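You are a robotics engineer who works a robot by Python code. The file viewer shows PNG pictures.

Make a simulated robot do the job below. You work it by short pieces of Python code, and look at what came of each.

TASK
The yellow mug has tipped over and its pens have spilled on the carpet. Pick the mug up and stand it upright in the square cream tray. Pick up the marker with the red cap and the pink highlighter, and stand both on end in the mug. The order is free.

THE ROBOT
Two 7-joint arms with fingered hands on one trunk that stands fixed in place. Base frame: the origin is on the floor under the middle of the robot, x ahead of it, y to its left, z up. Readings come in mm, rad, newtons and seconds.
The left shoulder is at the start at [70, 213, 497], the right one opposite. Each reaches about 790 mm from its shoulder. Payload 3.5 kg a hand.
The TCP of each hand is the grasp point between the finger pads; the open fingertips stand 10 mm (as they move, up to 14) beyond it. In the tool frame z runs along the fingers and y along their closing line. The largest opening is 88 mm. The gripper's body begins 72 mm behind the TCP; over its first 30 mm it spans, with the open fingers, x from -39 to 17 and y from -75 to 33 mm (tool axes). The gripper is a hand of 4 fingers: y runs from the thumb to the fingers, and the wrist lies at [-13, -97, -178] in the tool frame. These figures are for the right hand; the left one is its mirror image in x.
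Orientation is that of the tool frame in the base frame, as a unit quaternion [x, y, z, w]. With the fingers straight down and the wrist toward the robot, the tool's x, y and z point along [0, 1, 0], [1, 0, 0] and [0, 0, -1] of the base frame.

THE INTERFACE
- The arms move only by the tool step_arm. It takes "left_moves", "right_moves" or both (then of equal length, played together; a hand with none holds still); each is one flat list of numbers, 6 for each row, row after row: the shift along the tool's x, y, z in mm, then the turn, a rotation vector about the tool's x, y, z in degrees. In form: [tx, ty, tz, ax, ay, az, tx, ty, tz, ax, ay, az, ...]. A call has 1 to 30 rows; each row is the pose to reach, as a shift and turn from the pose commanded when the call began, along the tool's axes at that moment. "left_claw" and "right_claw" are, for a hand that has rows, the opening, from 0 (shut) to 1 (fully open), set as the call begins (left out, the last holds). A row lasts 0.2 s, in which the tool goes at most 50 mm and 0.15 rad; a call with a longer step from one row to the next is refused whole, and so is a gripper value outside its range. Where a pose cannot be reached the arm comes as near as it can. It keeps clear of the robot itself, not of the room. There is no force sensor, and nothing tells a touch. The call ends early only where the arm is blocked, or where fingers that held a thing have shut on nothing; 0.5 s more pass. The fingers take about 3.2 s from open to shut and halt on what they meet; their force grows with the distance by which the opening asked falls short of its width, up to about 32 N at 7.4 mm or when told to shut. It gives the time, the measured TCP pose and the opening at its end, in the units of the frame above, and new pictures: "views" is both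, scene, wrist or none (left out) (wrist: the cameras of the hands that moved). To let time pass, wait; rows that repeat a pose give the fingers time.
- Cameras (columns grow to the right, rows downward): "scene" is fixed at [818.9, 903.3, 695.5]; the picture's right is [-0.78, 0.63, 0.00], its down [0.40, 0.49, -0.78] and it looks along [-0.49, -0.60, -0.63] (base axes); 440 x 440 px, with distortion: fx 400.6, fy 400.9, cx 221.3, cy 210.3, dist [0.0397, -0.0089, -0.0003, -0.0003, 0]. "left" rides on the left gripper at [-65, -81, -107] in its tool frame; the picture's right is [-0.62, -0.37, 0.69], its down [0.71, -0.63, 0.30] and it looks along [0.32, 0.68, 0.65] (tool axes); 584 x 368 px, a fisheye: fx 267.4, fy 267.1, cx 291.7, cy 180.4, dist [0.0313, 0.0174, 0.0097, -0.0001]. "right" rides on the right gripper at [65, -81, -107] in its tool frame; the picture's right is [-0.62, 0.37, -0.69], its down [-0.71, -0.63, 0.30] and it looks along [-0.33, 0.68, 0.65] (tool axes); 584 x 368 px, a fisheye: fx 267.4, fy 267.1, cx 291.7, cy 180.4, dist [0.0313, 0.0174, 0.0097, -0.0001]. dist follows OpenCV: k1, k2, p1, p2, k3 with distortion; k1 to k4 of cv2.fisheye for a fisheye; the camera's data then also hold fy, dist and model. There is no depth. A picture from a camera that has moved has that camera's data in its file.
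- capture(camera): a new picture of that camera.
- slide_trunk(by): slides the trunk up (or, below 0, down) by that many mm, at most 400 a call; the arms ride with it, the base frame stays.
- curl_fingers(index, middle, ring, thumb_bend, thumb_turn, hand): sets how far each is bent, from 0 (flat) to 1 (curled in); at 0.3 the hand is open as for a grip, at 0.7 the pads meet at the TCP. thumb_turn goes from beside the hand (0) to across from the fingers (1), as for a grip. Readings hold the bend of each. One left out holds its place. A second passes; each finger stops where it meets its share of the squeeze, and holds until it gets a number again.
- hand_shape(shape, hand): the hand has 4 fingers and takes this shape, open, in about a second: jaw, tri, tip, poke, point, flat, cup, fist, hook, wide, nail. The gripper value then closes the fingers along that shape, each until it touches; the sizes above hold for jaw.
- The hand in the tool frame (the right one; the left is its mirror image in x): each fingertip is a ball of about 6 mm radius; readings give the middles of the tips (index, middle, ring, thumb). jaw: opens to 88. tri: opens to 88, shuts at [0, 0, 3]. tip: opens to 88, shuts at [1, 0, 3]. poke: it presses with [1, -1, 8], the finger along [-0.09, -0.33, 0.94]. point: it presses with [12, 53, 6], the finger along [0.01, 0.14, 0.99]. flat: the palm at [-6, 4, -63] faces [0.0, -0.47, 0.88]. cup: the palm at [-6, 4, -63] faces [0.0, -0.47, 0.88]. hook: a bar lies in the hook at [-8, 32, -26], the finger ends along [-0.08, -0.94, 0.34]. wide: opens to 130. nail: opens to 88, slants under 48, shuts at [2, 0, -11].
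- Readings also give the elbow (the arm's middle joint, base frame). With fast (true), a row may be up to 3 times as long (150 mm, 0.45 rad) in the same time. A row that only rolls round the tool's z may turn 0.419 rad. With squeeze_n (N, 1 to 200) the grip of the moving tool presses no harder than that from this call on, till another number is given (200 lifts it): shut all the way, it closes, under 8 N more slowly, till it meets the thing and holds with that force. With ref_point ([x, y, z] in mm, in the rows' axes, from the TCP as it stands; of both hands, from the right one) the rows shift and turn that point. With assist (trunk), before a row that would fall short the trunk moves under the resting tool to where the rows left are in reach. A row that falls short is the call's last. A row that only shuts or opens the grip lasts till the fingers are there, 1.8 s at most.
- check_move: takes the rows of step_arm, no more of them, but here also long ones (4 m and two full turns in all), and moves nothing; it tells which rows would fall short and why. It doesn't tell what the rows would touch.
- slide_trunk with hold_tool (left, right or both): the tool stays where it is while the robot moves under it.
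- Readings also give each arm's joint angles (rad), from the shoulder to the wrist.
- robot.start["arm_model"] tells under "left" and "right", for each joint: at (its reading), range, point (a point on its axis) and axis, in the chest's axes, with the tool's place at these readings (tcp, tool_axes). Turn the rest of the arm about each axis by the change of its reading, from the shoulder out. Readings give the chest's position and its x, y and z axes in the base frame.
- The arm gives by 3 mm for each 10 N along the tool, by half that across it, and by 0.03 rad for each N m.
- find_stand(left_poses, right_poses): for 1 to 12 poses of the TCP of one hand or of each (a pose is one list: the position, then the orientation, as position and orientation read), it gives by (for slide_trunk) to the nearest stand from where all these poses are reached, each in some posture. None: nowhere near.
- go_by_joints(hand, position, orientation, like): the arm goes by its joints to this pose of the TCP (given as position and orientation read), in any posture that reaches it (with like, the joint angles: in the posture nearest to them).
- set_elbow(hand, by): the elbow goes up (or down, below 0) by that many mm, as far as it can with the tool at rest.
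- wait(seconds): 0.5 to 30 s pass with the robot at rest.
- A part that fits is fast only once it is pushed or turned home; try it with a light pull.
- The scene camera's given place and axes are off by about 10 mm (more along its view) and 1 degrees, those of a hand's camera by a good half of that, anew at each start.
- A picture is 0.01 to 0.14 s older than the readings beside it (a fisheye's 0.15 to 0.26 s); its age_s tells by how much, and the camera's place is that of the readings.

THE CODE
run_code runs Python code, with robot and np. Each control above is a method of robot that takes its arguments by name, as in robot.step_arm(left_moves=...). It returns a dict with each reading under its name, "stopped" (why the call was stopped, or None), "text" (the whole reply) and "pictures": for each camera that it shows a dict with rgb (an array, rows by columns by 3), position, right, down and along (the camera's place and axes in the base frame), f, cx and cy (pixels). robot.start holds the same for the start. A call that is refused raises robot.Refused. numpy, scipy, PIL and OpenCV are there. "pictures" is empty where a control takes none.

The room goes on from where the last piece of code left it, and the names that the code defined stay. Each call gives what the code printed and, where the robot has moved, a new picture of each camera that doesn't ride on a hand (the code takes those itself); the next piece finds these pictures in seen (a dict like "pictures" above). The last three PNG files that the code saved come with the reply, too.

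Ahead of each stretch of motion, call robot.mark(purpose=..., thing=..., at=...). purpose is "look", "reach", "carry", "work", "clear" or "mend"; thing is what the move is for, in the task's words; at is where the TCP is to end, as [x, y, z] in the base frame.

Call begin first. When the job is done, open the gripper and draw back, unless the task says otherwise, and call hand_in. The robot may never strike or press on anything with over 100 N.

Request:
begin()

```text
The code runs in /workdir/runs/start0.
clock: 0.0
left_position: [417.6, 361.6, 379.5]
left_orientation: [0.707, 0.707, -0.001, 0.0]
left_width: 87.4
left_shape: jaw
left_bend: [0.3, 0.3, 0.3, 0.3, 0.97]
left_fingertips: [[-5.2, 49.1, 2.1], [8.0, 49.6, 3.2], [22.3, 49.7, 0.2], [-0.5, -50.6, 1.1]]
left_joint angles: [2.964, 0.187, -0.621, 2.258, -0.333, -0.089, -0.534]
left_elbow: [146.8, 283.5, 775.3]
right_position: [570.2, 16.8, 300.1]
right_orientation: [0.707, 0.707, 0.0, 0.0]
right_width: 87.5
right_shape: jaw
right_bend: [0.3, 0.3, 0.3, 0.3, 0.97]
right_fingertips: [[5.0, 49.1, 2.4], [-8.4, 49.8, 2.7], [-23.2, 49.8, 0.7], [-0.3, -49.6, 0.4]]
right_joint angles: [2.171, -0.113, 0.813, 1.492, 0.817, -0.007, 0.058]
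right_elbow: [319.3, -157.1, 644.9]
trunk travel left (down, up): [-60.0, 780.0]
chest position: [1.0, 0.8, 497.3]
chest axes: [[1.0, 0.0, -0.0028], [0.0, 1.0, -0.0013], [0.0028, 0.0013, 1.0]]
at 0 s; pictures: scene
```

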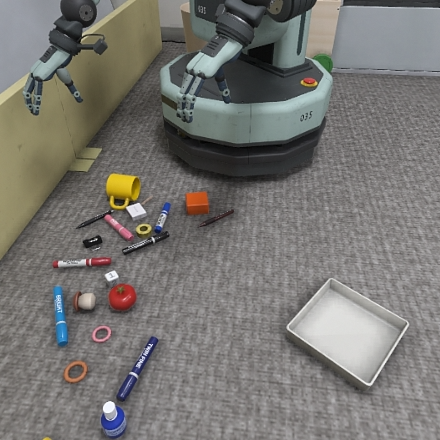

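```python
import cv2, json
from PIL import Image
print(robot.start.keys())
print(robot.start['arm_model'])
s=robot.start['pictures']['scene']
print({k:v for k,v in s.items() if k!='rgb'})
def save(rgb,name,scale=1,crop=None):
    im=Image.fromarray(np.asarray(rgb).astype(np.uint8))
    if crop: im=im.crop(crop)
    im=im.resize((int(im.width*scale),int(im.height*scale)),Image.LANCZOS)
    im.save(name)
save(s['rgb'],'scene.png',2.5)
L=robot.capture(camera='left'); R=robot.capture(camera='right')
print(L['text'])
print({k:v for k,v in R['pictures']['right'].items() if k!='rgb'})
save(L['pictures']['left']['rgb'],'l.png',2); save(R['pictures']['right']['rgb'],'r.png',2)
```

```text
dict_keys(['stopped', 'text', 'clock', 'left_position', 'left_orientation', 'left_width', 'left_shape', 'left_bend', 'left_fingertips', 'left_joint angles', 'left_elbow', 'right_position', 'right_orientation', 'right_width', 'right_shape', 'right_bend', 'right_fingertips', 'right_joint angles', 'right_elbow', 'trunk travel left (down, up)', 'chest position', 'chest axes', 'pictures', 'arm_model'])
{'left': {'at': [2.96339, 0.18588, -0.62221, 2.25828, -0.33388, -0.08954, -0.53337], 'range': [[-1.15192, 2.96706], [-0.40143, 2.56563], [-2.56563, 2.56563], [0.03491, 2.51327], [-1.46608, 1.46608], [-2.00713, 2.00713], [-3.00197, 3.00197]], 'point': [[68.6, 144.8, 0.5], [68.6, 212.3, 0.6], [83.8, 228.5, 86.3], [141.8, 283.0, 279.1], [269.7, 370.0, 117.8], [317.7, 373.3, 63.8], [351.0, 373.4, 20.0]], 'axis': [[0.0, -1.0, -0.0013], [-0.9847, -0.0002, 0.1745], [-0.1715, -0.1837, -0.9679], [-0.6001, 0.7987, -0.0453], [0.6284, 0.5056, 0.5912], [0.4047, -0.8615, 0.3066], [-0.6055, -0.0012, 0.7959]], 'slides': [False, False, False, False, False, False, False], 'tcp': [415.4, 361.0, -113.6], 'tool_axes': [[0.0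, 1.0, 0.0015], [1.0, 0.0, 0.0046], [0.0046, 0.0015, -1.0]]}, 'right': {'at': [2.17102, -0.11414, 0.81245, 1.49208, 0.81647, -0.0075, 0.05725], 'range': [[-1.15192, 2.96706], [-0.40143, 2.56563], [-2.56563, 2.56563], [0.03491, 2.51327], [-1.46608, 1.46608], [-2.00713, 2.00713], [-3.00197, 3.00197]], 'point': [[68.6, -146.0, 0.2], [68.6, -213.5, 0.1], [141.0, -203.5, 50.0], [319.4, -159.2, 148.7], [427.6, 3.9, 40.9], [471.8, 4.0, -16.4], [505.0, 4.1, -60.2]], 'axis': [[0.0, -1.0, -0.0013], [0.5672, 0.001, -0.8236], [0.8182, 0.1132, 0.5637], [-0.4763, 0.6825, 0.5543], [-0.7904, -0.0561, -0.61], [0.0454, -0.9984, 0.0329], [0.605, 0.0013, -0.7962]], 'slides': [False, False, False, False, False, False, False], 'tcp': [569.4, 16.9, -193.8], 'tool_axes': [[0.0001, 1.0, 0.0017], [1.0, -0.0001, 0.004], [0.004, 0.0017, -1.0]]}}
{'position': array([818.9, 903.3, 695.5]), 'right': array([-0.7782,  0.6281,  0.    ]), 'down': array([ 0.3953,  0.4898, -0.7771]), 'along': array([-0.4881, -0.6047, -0.6294]), 'f': 400.6, 'cx': 221.3, 'cy': 210.3, 'fy': 400.9, 'dist': array([ 0.0397, -0.0089, -0.0003, -0.0003,  0.    ]), 'model': 'radial', 'age_s': 0.115}
taken
{'position': array([489.7,  83.4, 405.7]), 'right': array([ 0.3692, -0.6197,  0.6925]), 'down': array([-0.6307, -0.7144, -0.3031]), 'along': array([ 0.6825, -0.3249, -0.6546]), 'f': 267.4, 'cx': 291.7, 'cy': 180.4, 'fy': 267.1, 'dist': array([ 0.0313,  0.0174,  0.0097, -0.0001]), 'model': 'fisheye', 'age_s': 0.233}
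at 0 s; pictures: scene.png, l.png, r.png
```

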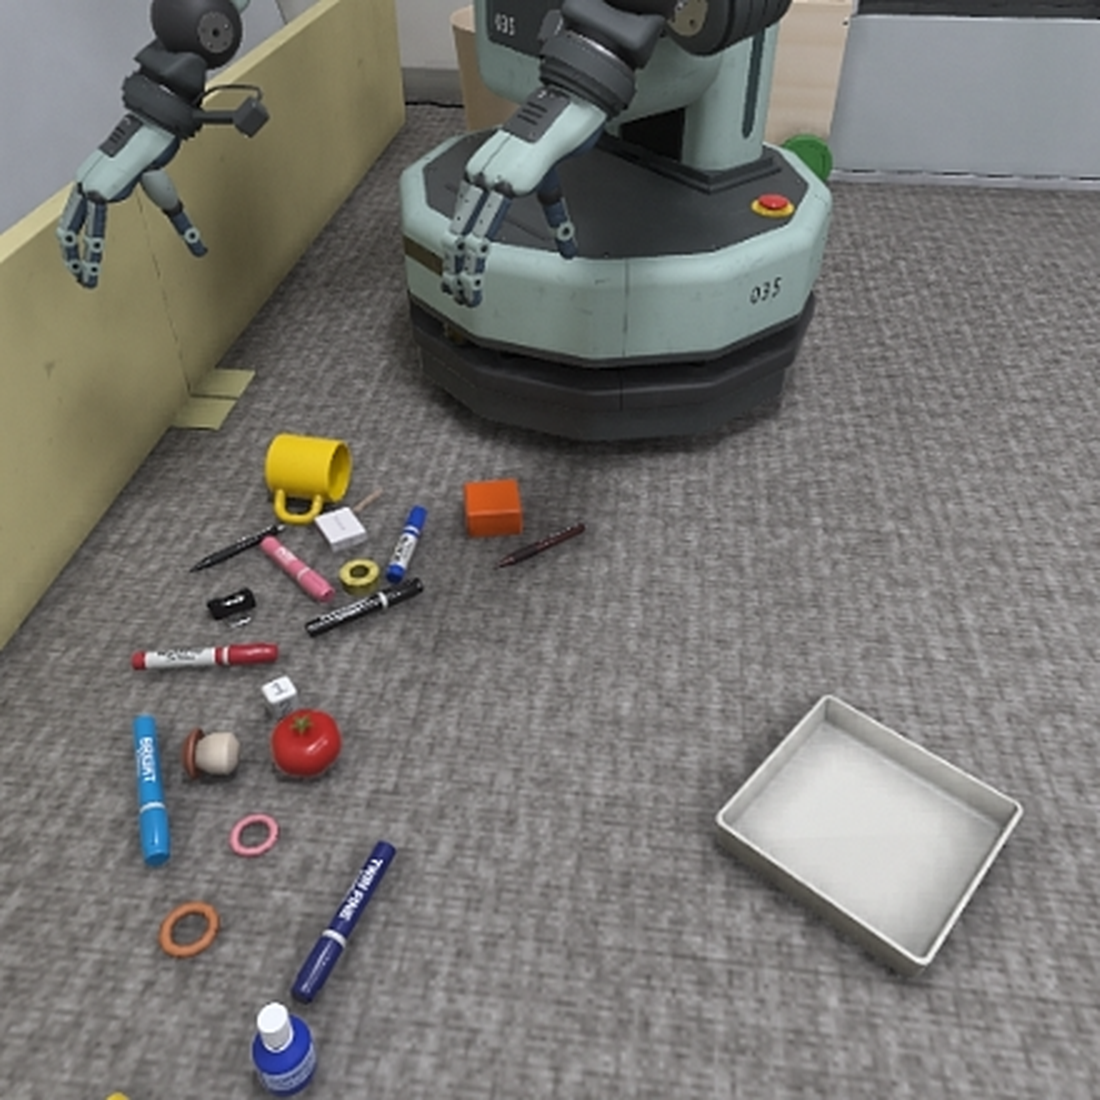

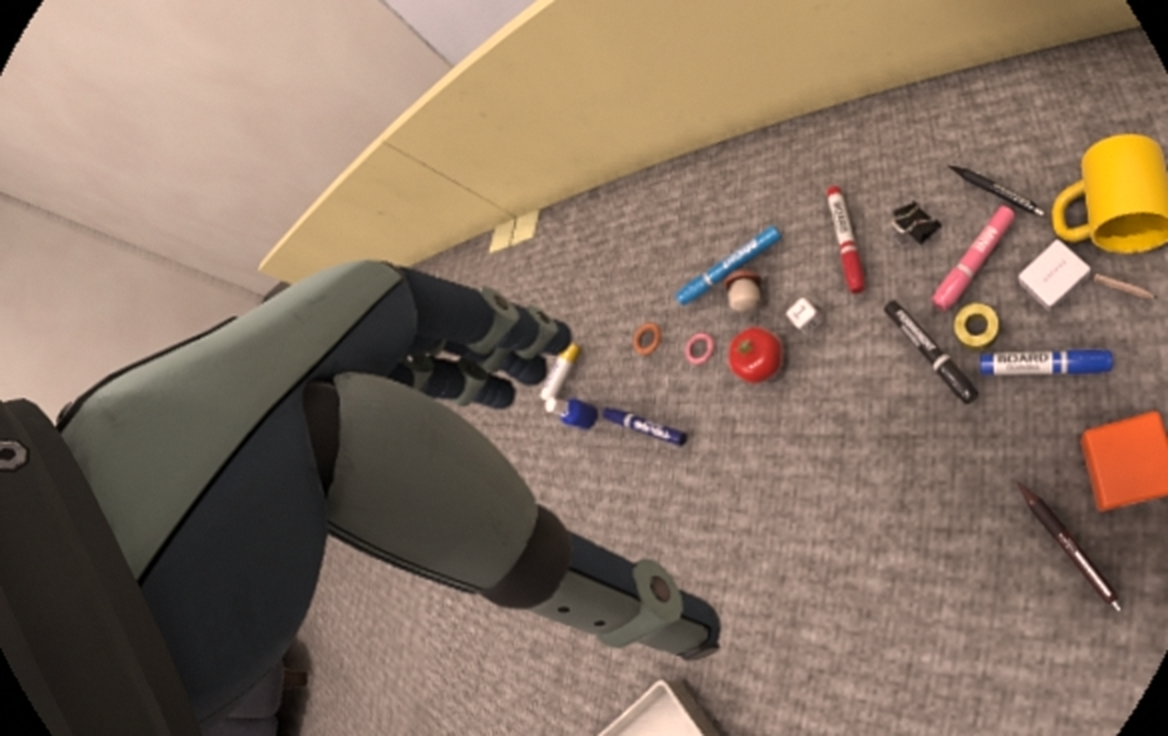

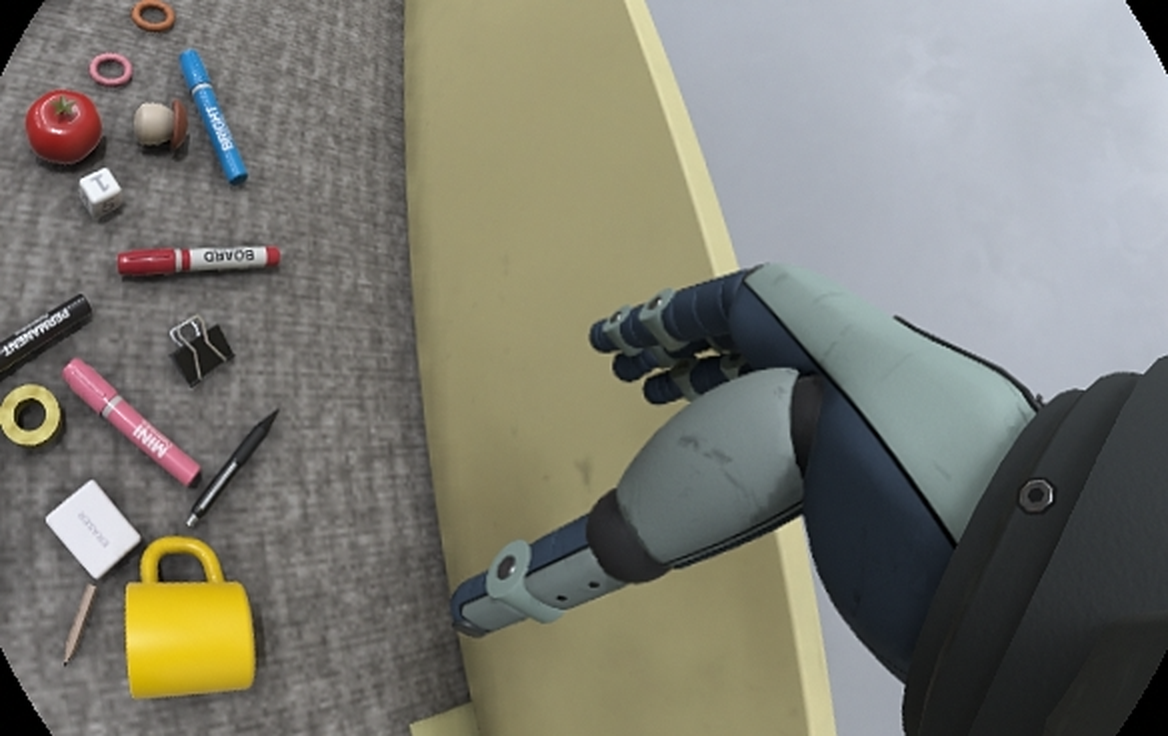

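```python
from scipy.spatial.transform import Rotation as Rot, Slerp
from scipy.optimize import least_squares
np.set_printoptions(precision=3,suppress=True,linewidth=160)
def Kof(c): return np.array([[c['f'],0,c['cx']],[0,c['fy'],c['cy']],[0,0,1.]])
def Rof(c):
    M=np.array([c['right'],c['down'],c['along']]).T
    u,_,vt=np.linalg.svd(M); return u@vt
def ray(c,uv):
    p=np.array(uv,float).reshape(1,1,2)
    if c['model']=='fisheye': n=cv2.fisheye.undistortPoints(p,Kof(c),np.array(c['dist'],float))
    else: n=cv2.undistortPoints(p,Kof(c),np.array(c['dist'],float))
    d=Rof(c)@np.array([*n.ravel(),1.]); return np.array(c['position'],float),d/np.linalg.norm(d)
def onz(c,uv,z=0):
    o,d=ray(c,uv); return o+d*(z-o[2])/d[2]
def proj(c,P):
    P=np.atleast_2d(P).astype(float); q=(P-c['position'])@Rof(c)
    if c['model']=='fisheye':
        r=np.hypot(q[:,0],q[:,1]); th=np.arctan2(r,q[:,2]); k=c['dist']
        td=th*(1+k[0]*th**2+k[1]*th**4+k[2]*th**6+k[3]*th**8)
        return np.c_[c['f']*td*q[:,0]/np.maximum(r,1e-9)+c['cx'],c['fy']*td*q[:,1]/np.maximum(r,1e-9)+c['cy']]
    return cv2.projectPoints(q,np.zeros(3),np.zeros(3),Kof(c),np.array(c['dist'],float))[0].reshape(-1,2)
def tri(obs):
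    A=np.zeros((3,3));b=np.zeros(3)
    rs=[ray(c,uv) for c,uv in obs]
    for o,d in rs:
        M=np.eye(3)-np.outer(d,d);A+=M;b+=M@o
    P=np.linalg.solve(A,b)
    return P,[round(float(np.linalg.norm(np.cross(P-o,d))),1) for o,d in rs]
S0=s;L0=L['pictures']['left'];R0=R['pictures']['right']
def crop(c,box,scale,name,grid=10):
    im=Image.fromarray(np.asarray(c['rgb']).astype(np.uint8)).crop(box)
    im=np.array(im.resize((im.width*scale,im.height*scale),Image.BICUBIC))
    for u in range((box[0]//grid+1)*grid,box[2],grid):
        x=int((u-box[0]+.5)*scale); cv2.line(im,(x,0),(x,8),(255,255,255),1); cv2.putText(im,str(u),(x-12,20),0,.35,(255,255,255),1)
    for v in range((box[1]//grid+1)*grid,box[3],grid):
        y=int((v-box[1]+.5)*scale); cv2.line(im,(0,y),(8,y),(255,255,255),1); cv2.putText(im,str(v),(10,y+4),0,.35,(255,255,255),1)
    if name: Image.fromarray(im).save(name)
    return im
crop(S0,(60,160,180,280),9,'a.png'); crop(R0,(0,160,160,360),6,'b.png'); crop(L0,(450,50,584,200),7,'c.png')
def U(x,y,k): return ((x+.5)/k-.5,(y+.5)/k-.5)
pts={'red cap end':(U(277,653,2.5),U(857,291,2),U(118,263,2)),
'red tail':(U(133,661,2.5),U(833,187,2),U(280,256,2)),
'pink cap':(U(329,595,2.5),U(940,304,2),U(70,366,2)),
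'pink tail':(U(265,541,2.5),U(1008,210,2),U(195,479,2)),
'die':(U(279,688,2.5),U(800,312,2),U(99,183,2)),
'tomato stem':(U(303,724,2.5),U(746,348,2),U(64,106,2)),
'pinkring':(U(254,835,2.5),U(699,348,2),U(111,69,2)),
'oring':(U(189,929,2.5),U(647,339,2),U(153,14,2)),
'tape':(U(359,572,2.5),U(976,325,2),U(29,414,2)),
'eraser':(U(341,524,2.5),U(1054,273,2),U(92,528,2)),
}
for k,(a,b,c) in pts.items():
    print(k,tri([(S0,a),(L0,b),(R0,c)]),onz(S0,a,8),onz(L0,b,8),onz(R0,c,8))
for p in [(828,697),(1021,808),(922,964),(718,820)]:
    print(onz(S0,U(*p,2.5),35))
print(tri([(S0,U(718,820,2.5)),(L0,U(663,683,2))]))
```

```text
red cap end (array([607.314, 237.29 ,  16.764]), [3.4, 3.4, 2.2]) [607.177 226.195   8.   ] [608.454 236.084   8.   ] [610.345 243.135   8.   ]
red tail (array([712.829, 165.485,  18.083]), [4.4, 3.1, 4.3]) [715.02  151.552   8.   ] [718.22  160.661   8.   ] [716.469 171.502   8.   ]
pink cap (array([533.754, 198.839,  19.585]), [1.4, 4.5, 3.8]) [530.066 185.921   8.   ] [534.084 194.823   8.   ] [538.    205.203   8.   ]
pink tail (array([543.406,  88.154,  21.129]), [4.7, 5.2, 3.7]) [541.385  68.125   8.   ] [543.612  81.874   8.   ] [546.279  91.961   8.   ]
die (array([629.486, 291.108,  31.39 ]), [3.6, 2.7, 2.2]) [625.805 267.142   8.   ] [641.234 290.643   8.   ] [637.644 306.531   8.   ]
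tomato stem (array([637.281, 352.974,  46.26 ]), [2.8, 2.8, 1.4]) [628.781 318.349   8.   ] [659.909 358.124   8.   ] [653.38  383.564   8.   ]
pinkring (array([708.069, 397.677,   8.92 ]), [4.1, 1.6, 2.6]) [711.244 394.406   8.   ] [706.765 398.091   8.   ] [706.432 399.953   8.   ]
oring (array([777.658, 441.235,   9.243]), [5.3, 2.0, 3.6]) [781.95  436.931   8.   ] [776.12  441.563   8.   ] [775.502 444.355   8.   ]
tape (array([494.86 , 192.532,  23.031]), [2.3, 4.6, 3.4]) [489.025 174.485   8.   ] [495.063 188.826   8.   ] [497.85  199.119   8.   ]
eraser (array([472.668, 115.944,  25.417]), [1.6, 5.4, 4.9]) [464.039  93.364   8.   ] [472.284 108.105   8.   ] [476.382 119.973   8.   ]
[269.413 599.178  35.   ]
[242.864 763.803  35.   ]
[408.026 790.382  35.   ]
[433.347 626.026  35.   ]
(array([427.743, 624.844,  29.477]), [2.5, 2.5])
at 0 s; pictures: a.png, b.png, c.png
```

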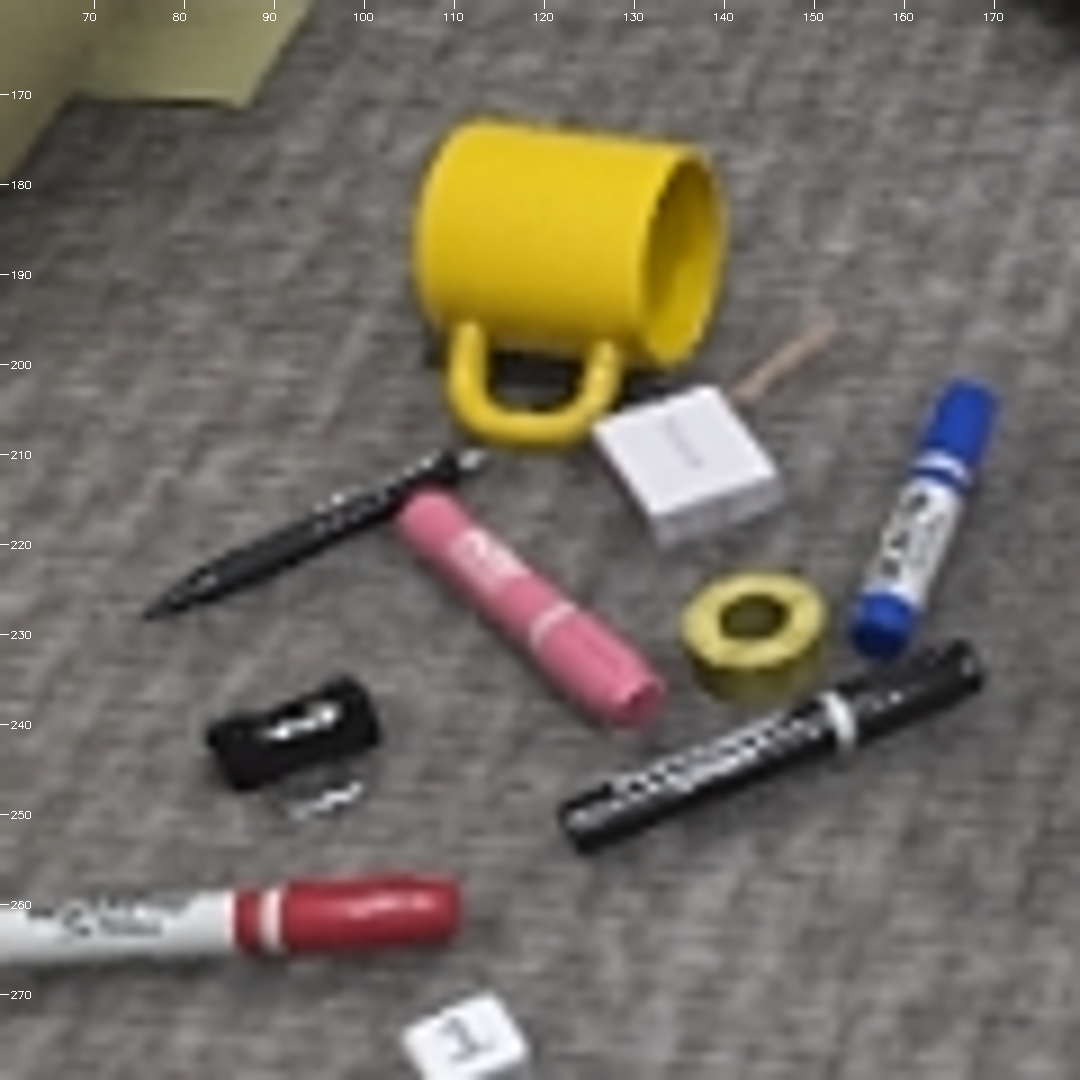

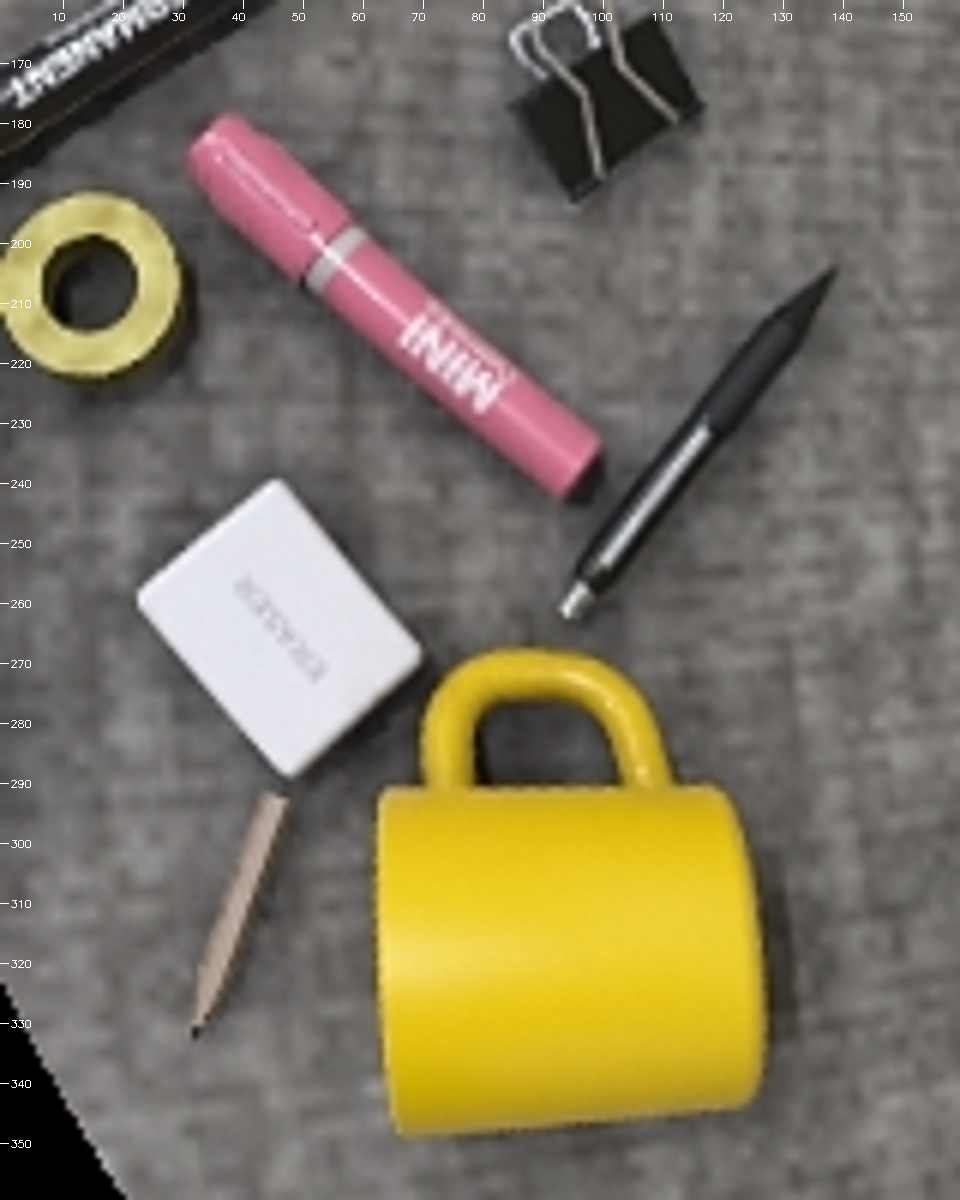

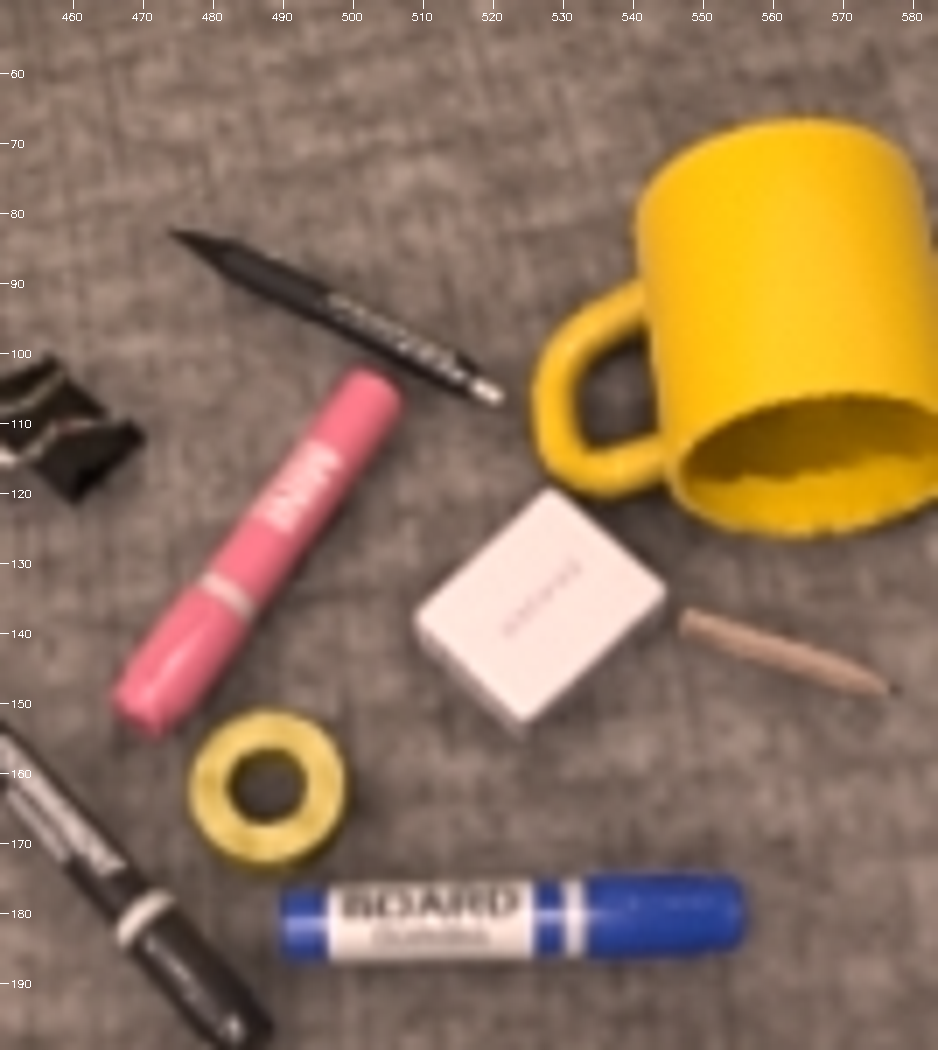

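```python
st=robot.start
def pose(r,h='left'): return np.array(r[h+'_position'],float),Rot.from_quat(r[h+'_orientation']).as_matrix()
def tips(r,h='left'):
    p,Rm=pose(r,h); return p+np.array(r[h+'_fingertips'])@Rm.T
def overlay(c,box,scale,name,P=None,lines=None,rad=None,grid=10):
    im=crop(c,box,scale,None,grid)
    f=lambda uv:((uv-np.array(box[:2])+.5)*scale)
    if P is not None:
        P=np.atleast_2d(P)
        for p,uv in zip(P,proj(c,P)):
            r=3 if rad is None else int(rad*c['f']/np.linalg.norm(p-c['position'])*scale)
            cv2.circle(im,tuple(int(v) for v in f(uv)),r,(0,255,0),1)
    for Ln in (lines or []):
        cv2.polylines(im,[f(proj(c,Ln)).astype(np.int32)],False,(0,255,255),1)
    if name: Image.fromarray(im).save(name)
    return im
overlay(S0,(10,50,250,140),6,'a.png',np.r_[tips(st),tips(st,'right')],rad=6)
overlay(L0,(200,130,400,350),5,'b.png',tips(st),rad=6)
overlay(R0,(200,130,400,350),5,'c.png',tips(st,'right'),rad=6)
for p in [(0,650),(175,425),(405,118)]: print('wall',onz(S0,U(*p,2.5),0))
for p in [(420,385),(470,420),(560,437),(640,440),(720,425),(780,400)]: print('base',onz(S0,U(*p,2.5),20))
```

```text
wall [804.925  50.091   0.   ]
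wall [ 522.152 -219.893    0.   ]
wall [ -358.036 -1073.793     0.   ]
base [247.381 -81.1    20.   ]
base [244.759  27.181  20.   ]
base [182.006 125.735  20.   ]
base [111.466 190.971  20.   ]
base [ 13.366 228.491  20.   ]
base [-87.152 236.209  20.   ]
at 0 s; pictures: a.png, b.png, c.png
```

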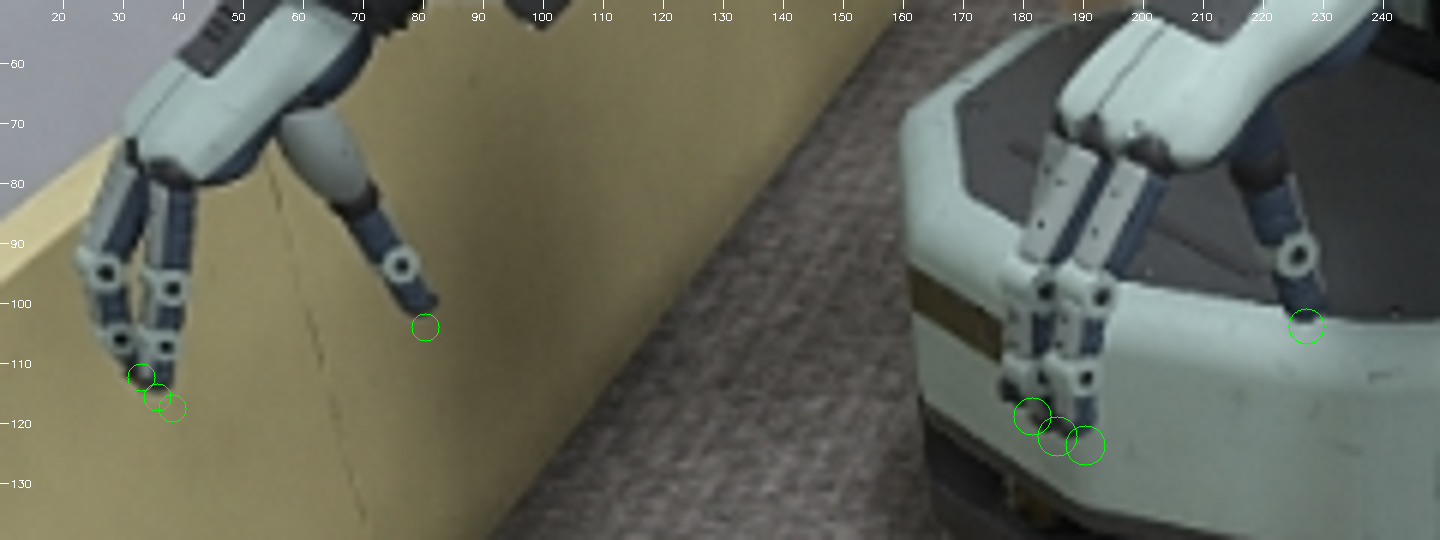

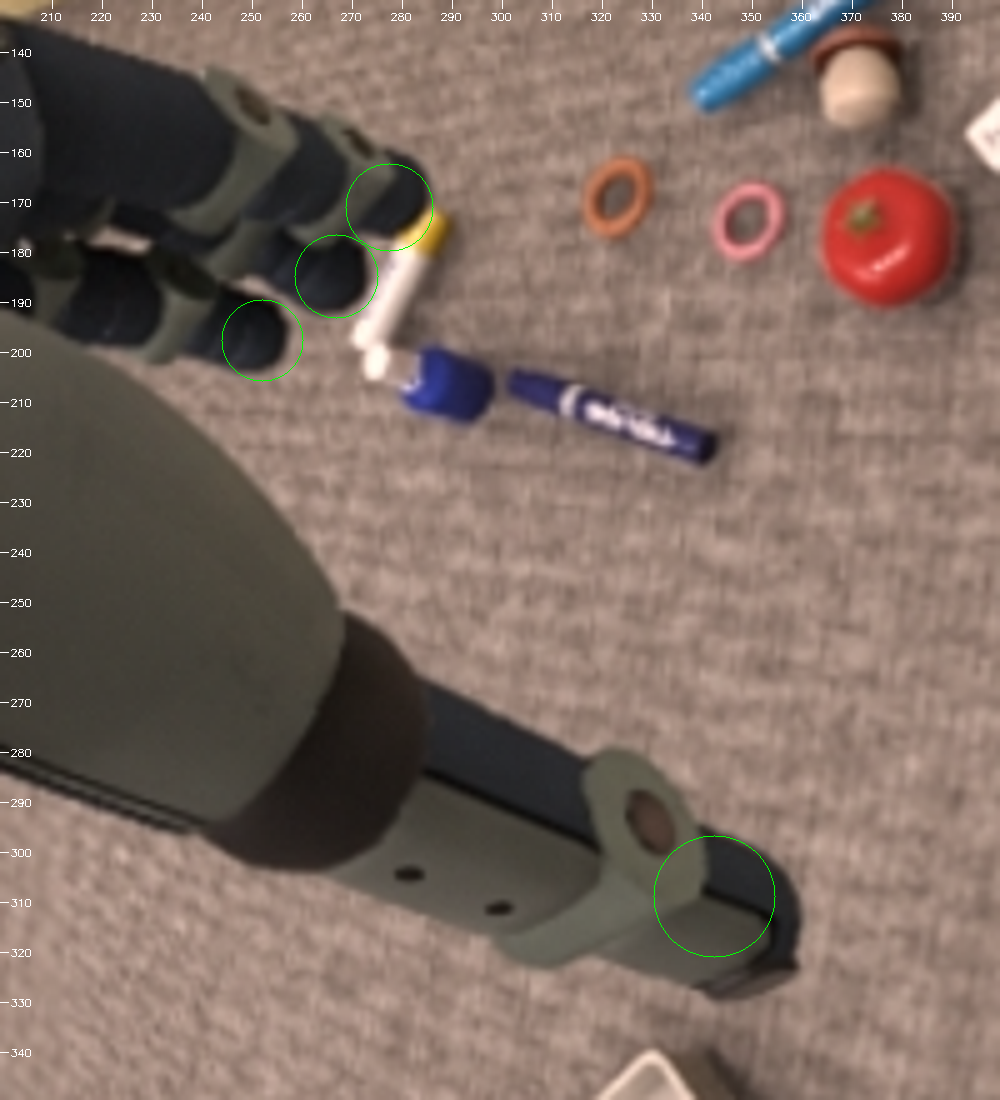

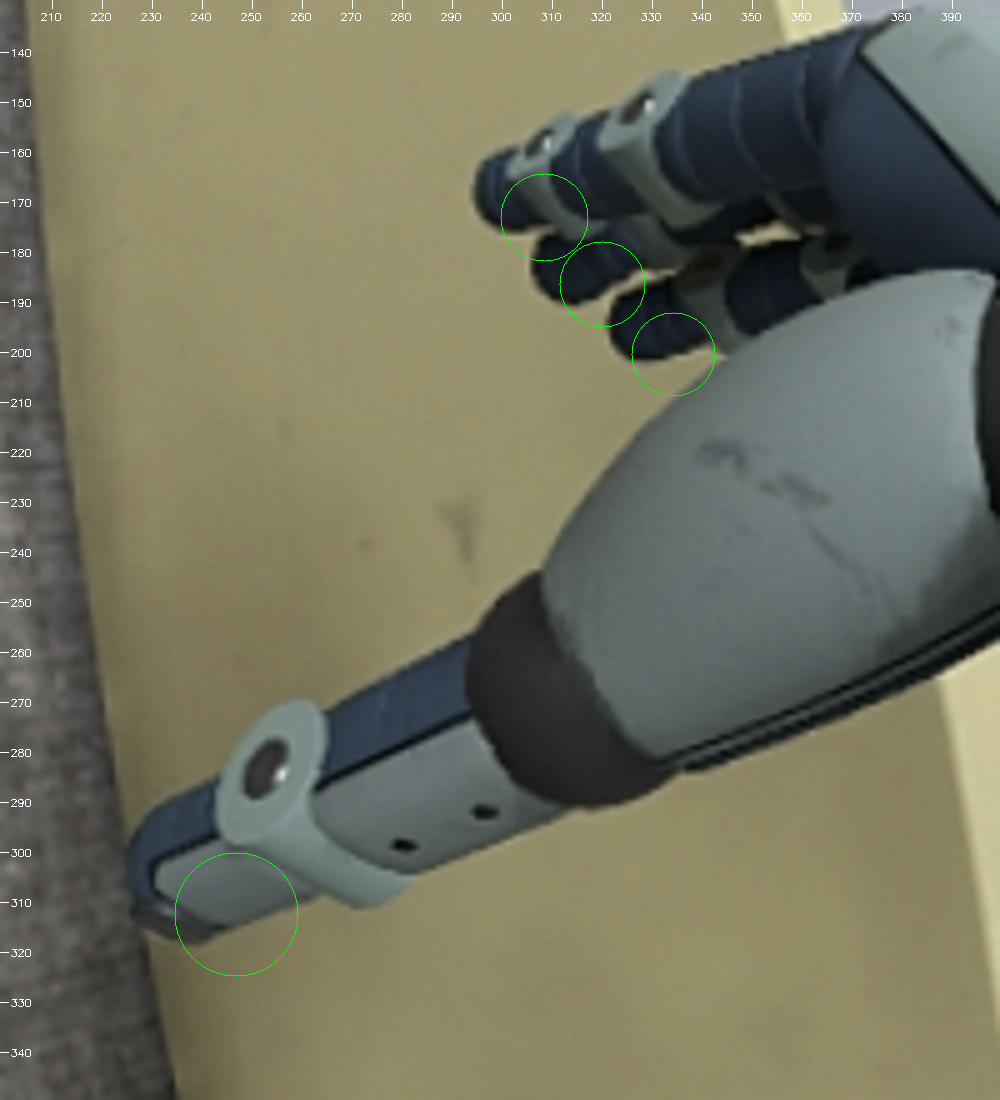

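```python
def C(x,y,box,k): return np.array(((x+.5)/k-.5+box[0],(y+.5)/k-.5+box[1]))
def adj(c,x):
    Rm=Rof(c); R2=Rm@Rot.from_rotvec(np.radians(x[3:6])).as_matrix()
    d=dict(c); d['position']=np.array(c['position'])+Rm@x[:3]; d['right'],d['down'],d['along']=R2.T; return d
cS=lambda x,y:C(x,y,(60,160),9); cR=lambda x,y:C(x,y,(0,160),6); cL=lambda x,y:C(x,y,(450,50),7)
feat=[]  # (obs list of (camid,cam,uv,sigma), zprior, zsig)
def F(a,b,c,z=None,zs=2,sg=.6):
    feat.append(([(i,cam,np.array(uv),sg) for i,cam,uv in ((0,S0,a),(1,L0,b),(2,R0,c)) if uv is not None],z,zs))
F(cS(143,617),cL(170,232),cR(837,265),5)
F(cS(484,457),cL(502,399),cR(566,614),5)
F(cS(840,317),cL(900,690),cR(195,1037),3.5,sg=1)
F(cS(592,428),cL(549,487),cR(428,657))
F(cS(712,385),cL(668,592),cR(290,780))
F(cS(780,473),cL(525,722),cR(135,598))
F(cS(657,517),cL(415,620),cR(277,476))
F(cS(753,618),cL(267,785),cR(90,284))
F(*pts['pinkring'],3.5);F(*pts['oring'],3.5);F(*pts['die'],sg=1);F(*pts['tomato stem'],sg=1.5)
F(*pts['red cap end'],10,sg=1);F(*pts['red tail'],9,sg=1)
F(U(718,820,2.5),U(663,683,2),None,sg=1)
known=[]
tl,tr=tips(st),tips(st,'right')
for P,xy in zip(tl,[(390,197),(328,273),(247,333),(730,915)]): known.append((1,L0,P,C(*xy,(200,130),5),2))
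for P,xy in zip(tr,[(512,192),(570,266),(648,322),(195,875)]): known.append((2,R0,P,C(*xy,(200,130),5),2))
for P,xy in [(tl[3],(1304,303)),(tl[2],(1083,418)),(tr[3],(422,303)),(tr[0],(161,378))]: known.append((0,S0,P,C(*xy,(10,50),6),1))
def BA(feat,known):
    P0=np.array([tri([(c,uv) for _,c,uv,_ in o])[0] for o,_,_ in feat])
    def res(x):
        r=[x[0:3]/[8,8,15],x[3:6]/.8,x[6:9]/4,x[9:12]/.5,x[12:15]/4,x[15:18]/.5]
        cache={}
        def g(i,c):
            if id(c) not in cache: cache[id(c)]=adj(c,x[6*i:6*i+6])
            return cache[id(c)]
        for (o,z,zs),P in zip(feat,x[18:].reshape(-1,3)):
            for i,c,uv,sg in o: r.append((proj(g(i,c),P)[0]-uv)/sg)
            if z is not None: r.append([(P[2]-z)/zs])
        for i,c,P,uv,sg in known: r.append((proj(g(i,c),P)[0]-uv)/sg)
        return np.concatenate(r)
    so=least_squares(res,np.r_[np.zeros(18),P0.ravel()],loss='soft_l1')
    print('cost',so.cost,len(so.fun),'max',abs(so.fun).max()); return so.x[:18].reshape(3,6),so.x[18:].reshape(-1,3)
CAL,PP=BA(feat,known); print(CAL);print(PP)
S0a,L0a,R0a=adj(S0,CAL[0]),adj(L0,CAL[1]),adj(R0,CAL[2])
def ortho(c,x0,x1,y0,y1,z=0,res=.5):
    xs=np.arange(x1,x0,-res); ys=np.arange(y1,y0,-res)
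    X,Y=np.meshgrid(xs,ys,indexing='ij')
    uv=proj(c,np.c_[X.ravel(),Y.ravel(),np.full(X.size,z)]).reshape(*X.shape,2).astype(np.float32)
    return cv2.remap(np.asarray(c['rgb']).astype(np.uint8),uv[...,0],uv[...,1],cv2.INTER_CUBIC)
def orthog(c,x0,x1,y0,y1,z,res,name,step=50):
    im=ortho(c,x0,x1,y0,y1,z,res); g=im.copy()
    for x in range(int(np.ceil(x0/step))*step,x1,step):
        v=int((x1-x)/res); cv2.line(g,(0,v),(im.shape[1],v),(255,255,255),1)
    for y in range(int(np.ceil(y0/step))*step,y1,step):
        u=int((y1-y)/res); cv2.line(g,(u,0),(u,im.shape[0]),(255,255,255),1)
    im=cv2.addWeighted(im,.7,g,.3,0)
    for x in range(int(np.ceil(x0/step))*step,x1,step): cv2.putText(im,'x%d'%x,(2,int((x1-x)/res)-2),0,.4,(0,255,255),1)
    for y in range(int(np.ceil(y0/step))*step,y1,step): cv2.putText(im,'y%d'%y,(int((y1-y)/res)+2,12),0,.4,(0,255,255),1)
    Image.fromarray(im).save(name)
for c,n in ((S0a,'a.png'),(L0a,'b.png'),(R0a,'c.png')): orthog(c,330,830,-80,420,9,.5,n)
```

```text
cost 6.287474669709415 137 max 1.67272534228341
[[ 2.358  2.459  4.235 -0.263 -0.012 -0.494]
 [ 0.303  1.021  6.691 -0.049 -0.082  0.052]
 [ 4.262  1.92  -2.535 -0.42  -0.036  0.164]]
[[625.898  78.533   5.607]
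 [517.87   71.525   5.23 ]
 [396.894  76.172   3.766]
 [490.286  88.565  13.543]
 [451.559  93.842  13.728]
 [457.666 141.813  13.873]
 [495.809 137.707  13.639]
 [495.784 194.407  14.929]
 [710.145 401.643   3.203]
 [780.044 445.11    3.811]
 [631.523 294.773  24.401]
 [639.51  357.076  40.557]
 [609.172 240.184   9.286]
 [716.045 167.064   8.803]
 [429.312 628.461  27.456]]
at 0 s; pictures: a.png, b.png, c.png
```

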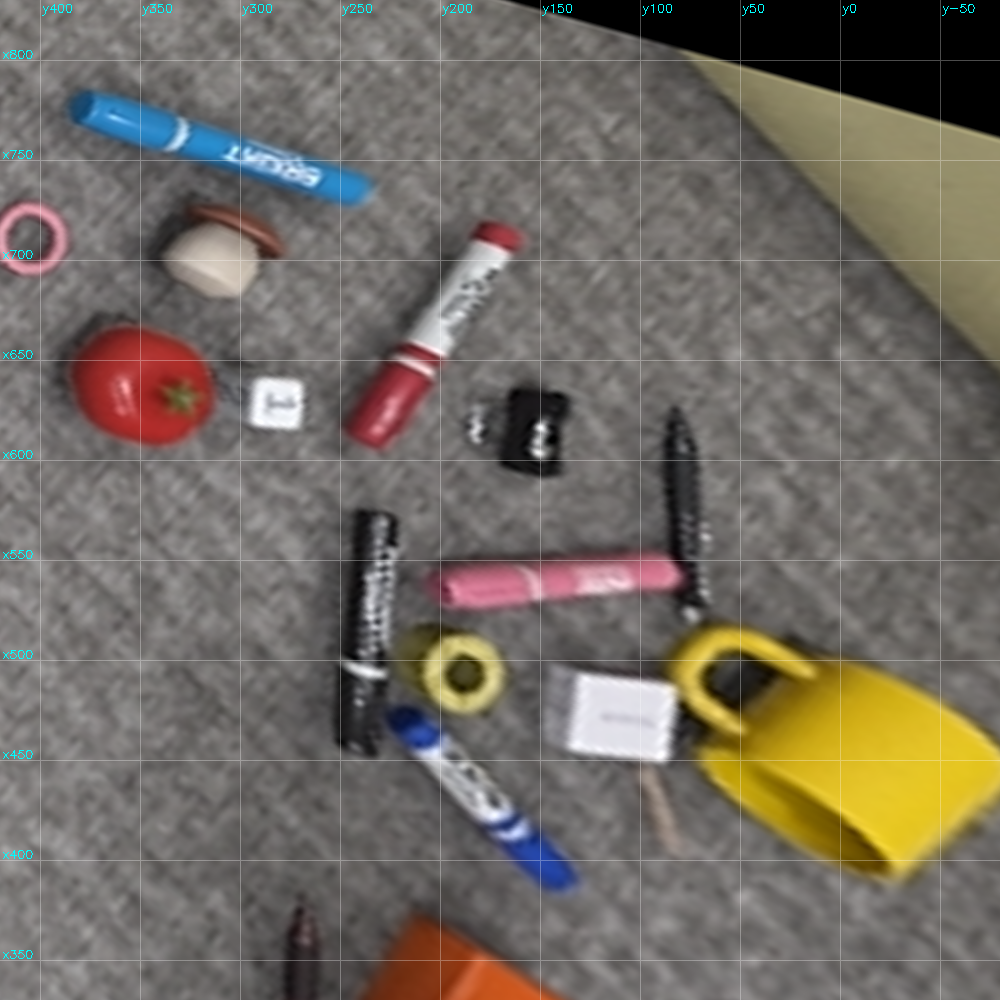

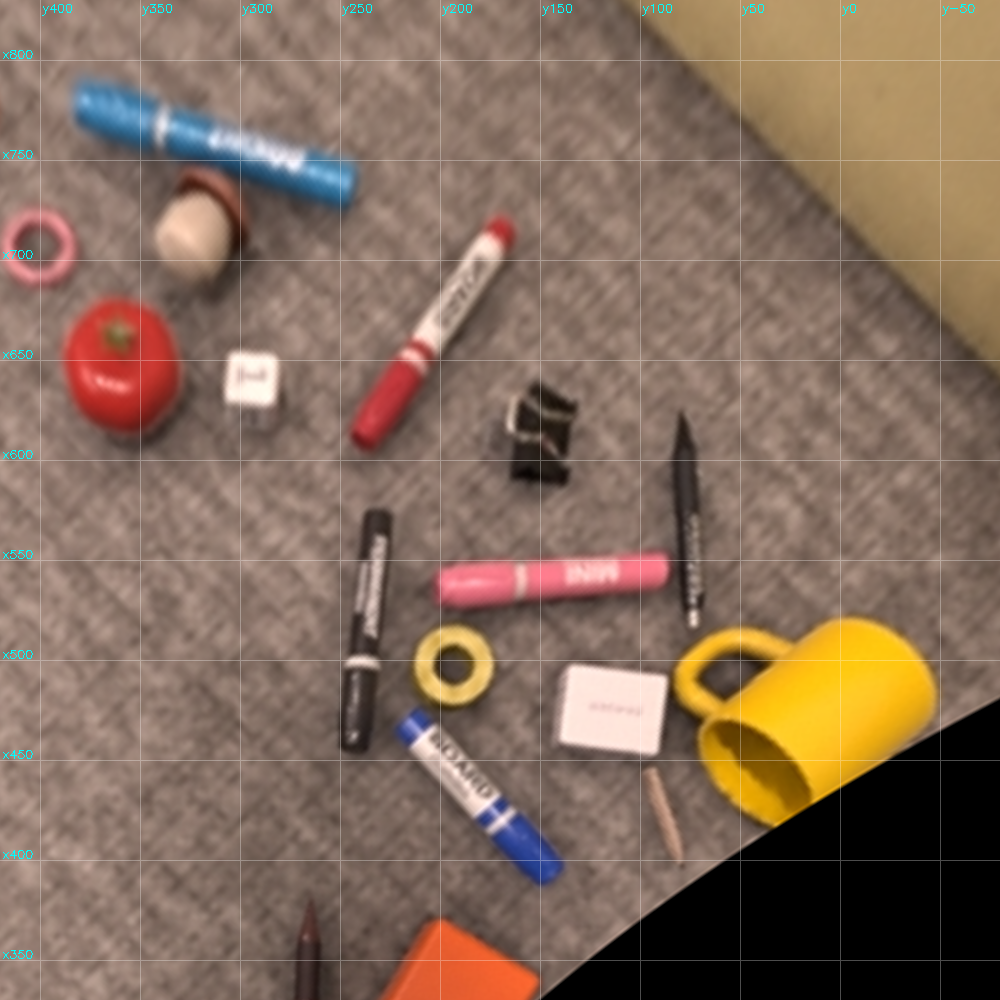

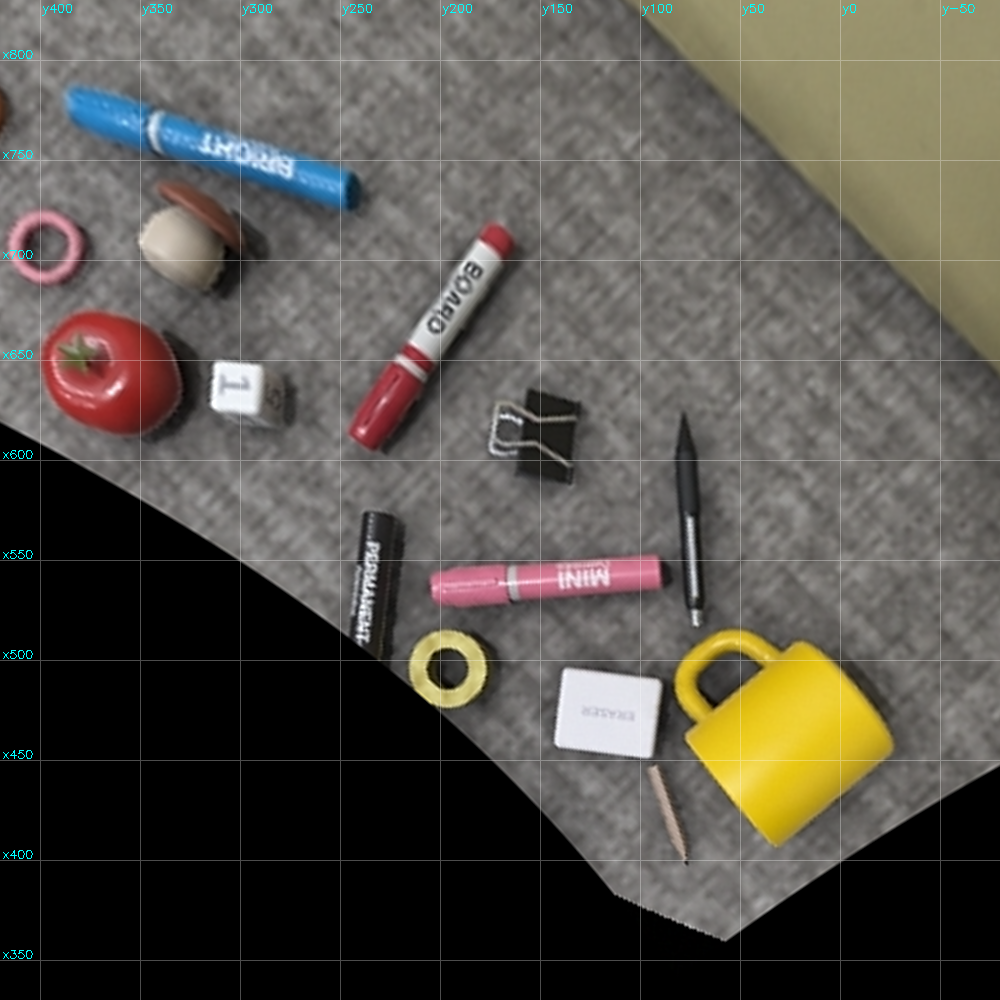

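```python
C2,P2=BA([(o,None,zs) for o,z,zs in feat],known); print(C2); print((P2-PP).mean(0))
def ymask(c):
    h=cv2.cvtColor(np.asarray(c['rgb']).astype(np.uint8),cv2.COLOR_RGB2HSV)
    return h
# silhouette points of the mug body
silS=[cS(*p) for p in [(470,120),(520,122),(600,134),(690,146),(715,180),(723,240),(712,310),(690,355),(660,367),(540,349),(430,300),(416,250),(425,185),(445,140)]]
silR=[cR(*p) for p in [(382,790),(378,900),(382,1020),(398,1132),(500,1130),(620,1119),(745,1103),(765,1040),(762,950),(748,850),(722,790),(550,786),(500,787)]]
silL=[cL(*p) for p in [(637,230),(655,180),(720,135),(800,118),(870,135),(915,190),(930,270),(645,330),(657,420),(672,490),(730,527),(810,536),(900,520)]]
rimS=[cS(*p) for p in [(670,165),(650,205),(638,260),(640,330),(665,366),(712,310),(723,240),(712,170)]]
rimL=[cL(*p) for p in [(668,470),(700,432),(760,405),(850,392),(920,400),(730,527),(810,536),(900,520)]]
def circ(c,a,r,n=90):
    a=np.array(a,float);a/=np.linalg.norm(a); u=np.cross(a,[0,0,1.]) if abs(a[2])<.9 else np.cross(a,[1,0,0.]); u/=np.linalg.norm(u); v=np.cross(a,u)
    t=np.linspace(0,2*np.pi,n); return c+r*(np.outer(np.cos(t),u)+np.outer(np.sin(t),v))
def mugm(x):
    cx,cy,ang,r,h,cz=x; a=np.array([np.cos(ang),np.sin(ang),0]); c=np.array([cx,cy,cz])
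    return circ(c+a*h/2,a,r),circ(c-a*h/2,a,r)
def sd(poly,pts_):
    hull=cv2.convexHull((poly*100).astype(np.float32))
    return [cv2.pointPolygonTest(hull,(float(p[0]*100),float(p[1]*100)),True)/100 for p in pts_]
def res(x):
    top,bot=mugm(x); r=[]
    for c,sp in ((S0a,silS),(R0a,silR),(L0a,silL)): r+=sd(proj(c,np.r_[top,bot]),sp)
    for c,sp in ((S0a,rimS),(L0a,rimL)): r+=sd(proj(c,top),sp)
    return r
so=least_squares(res,[460,30,2.2,33,72,33],diff_step=1e-3); print(so.x,np.degrees(so.x[2]),np.std(so.fun)); MUG=so.x
top,bot=mugm(MUG)
a=overlay(S0a,(95,160,155,220),9,None,lines=[top,bot]);b=overlay(R0a,(45,262,135,352),6,None,lines=[top,bot]);c=overlay(L0a,(494,50,584,140),6,None,lines=[top,bot])
Image.fromarray(np.hstack([a,b,c])).save('a.png')
print('handle',tri([(S0a,cS(535,428)),(R0a,cR(535,675)),(L0a,cL(555,400))]))
crop(S0,(275,270,420,400),7,'b.png')
orthog(S0a,200,500,550,850,28,.4,'c.png')
for p in [(828,697),(1021,808),(922,964),(718,820)]: print(onz(S0a,U(*p,2.5),28))
for p in [(0,650),(175,425),(405,118)]: print('wall',onz(S0a,U(*p,2.5),0))
```

```text
cost 5.949612779782879 130 max 1.6662446765011218
[[ 2.338  3.454  5.009 -0.174 -0.019 -0.486]
 [ 0.238  0.993  6.665 -0.054 -0.065  0.006]
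 [ 4.299  1.879 -2.584 -0.424 -0.057  0.164]]
[-0.191 -0.048  0.686]
[460.68   29.392   2.259  33.495  71.114  33.573] 129.45683457015383 0.407371154064707
handle (array([502.563,  68.5  ,   8.953]), [3.7, 0.3, 3.5])
[265.609 600.725  28.   ]
[236.925 765.244  28.   ]
[402.697 792.883  28.   ]
[429.807 628.609  28.   ]
wall [805.359  68.939   0.   ]
wall [ 529.141 -196.039    0.   ]
wall [ -323.127 -1026.768     0.   ]
at 0 s; pictures: a.png, b.png, c.png
```

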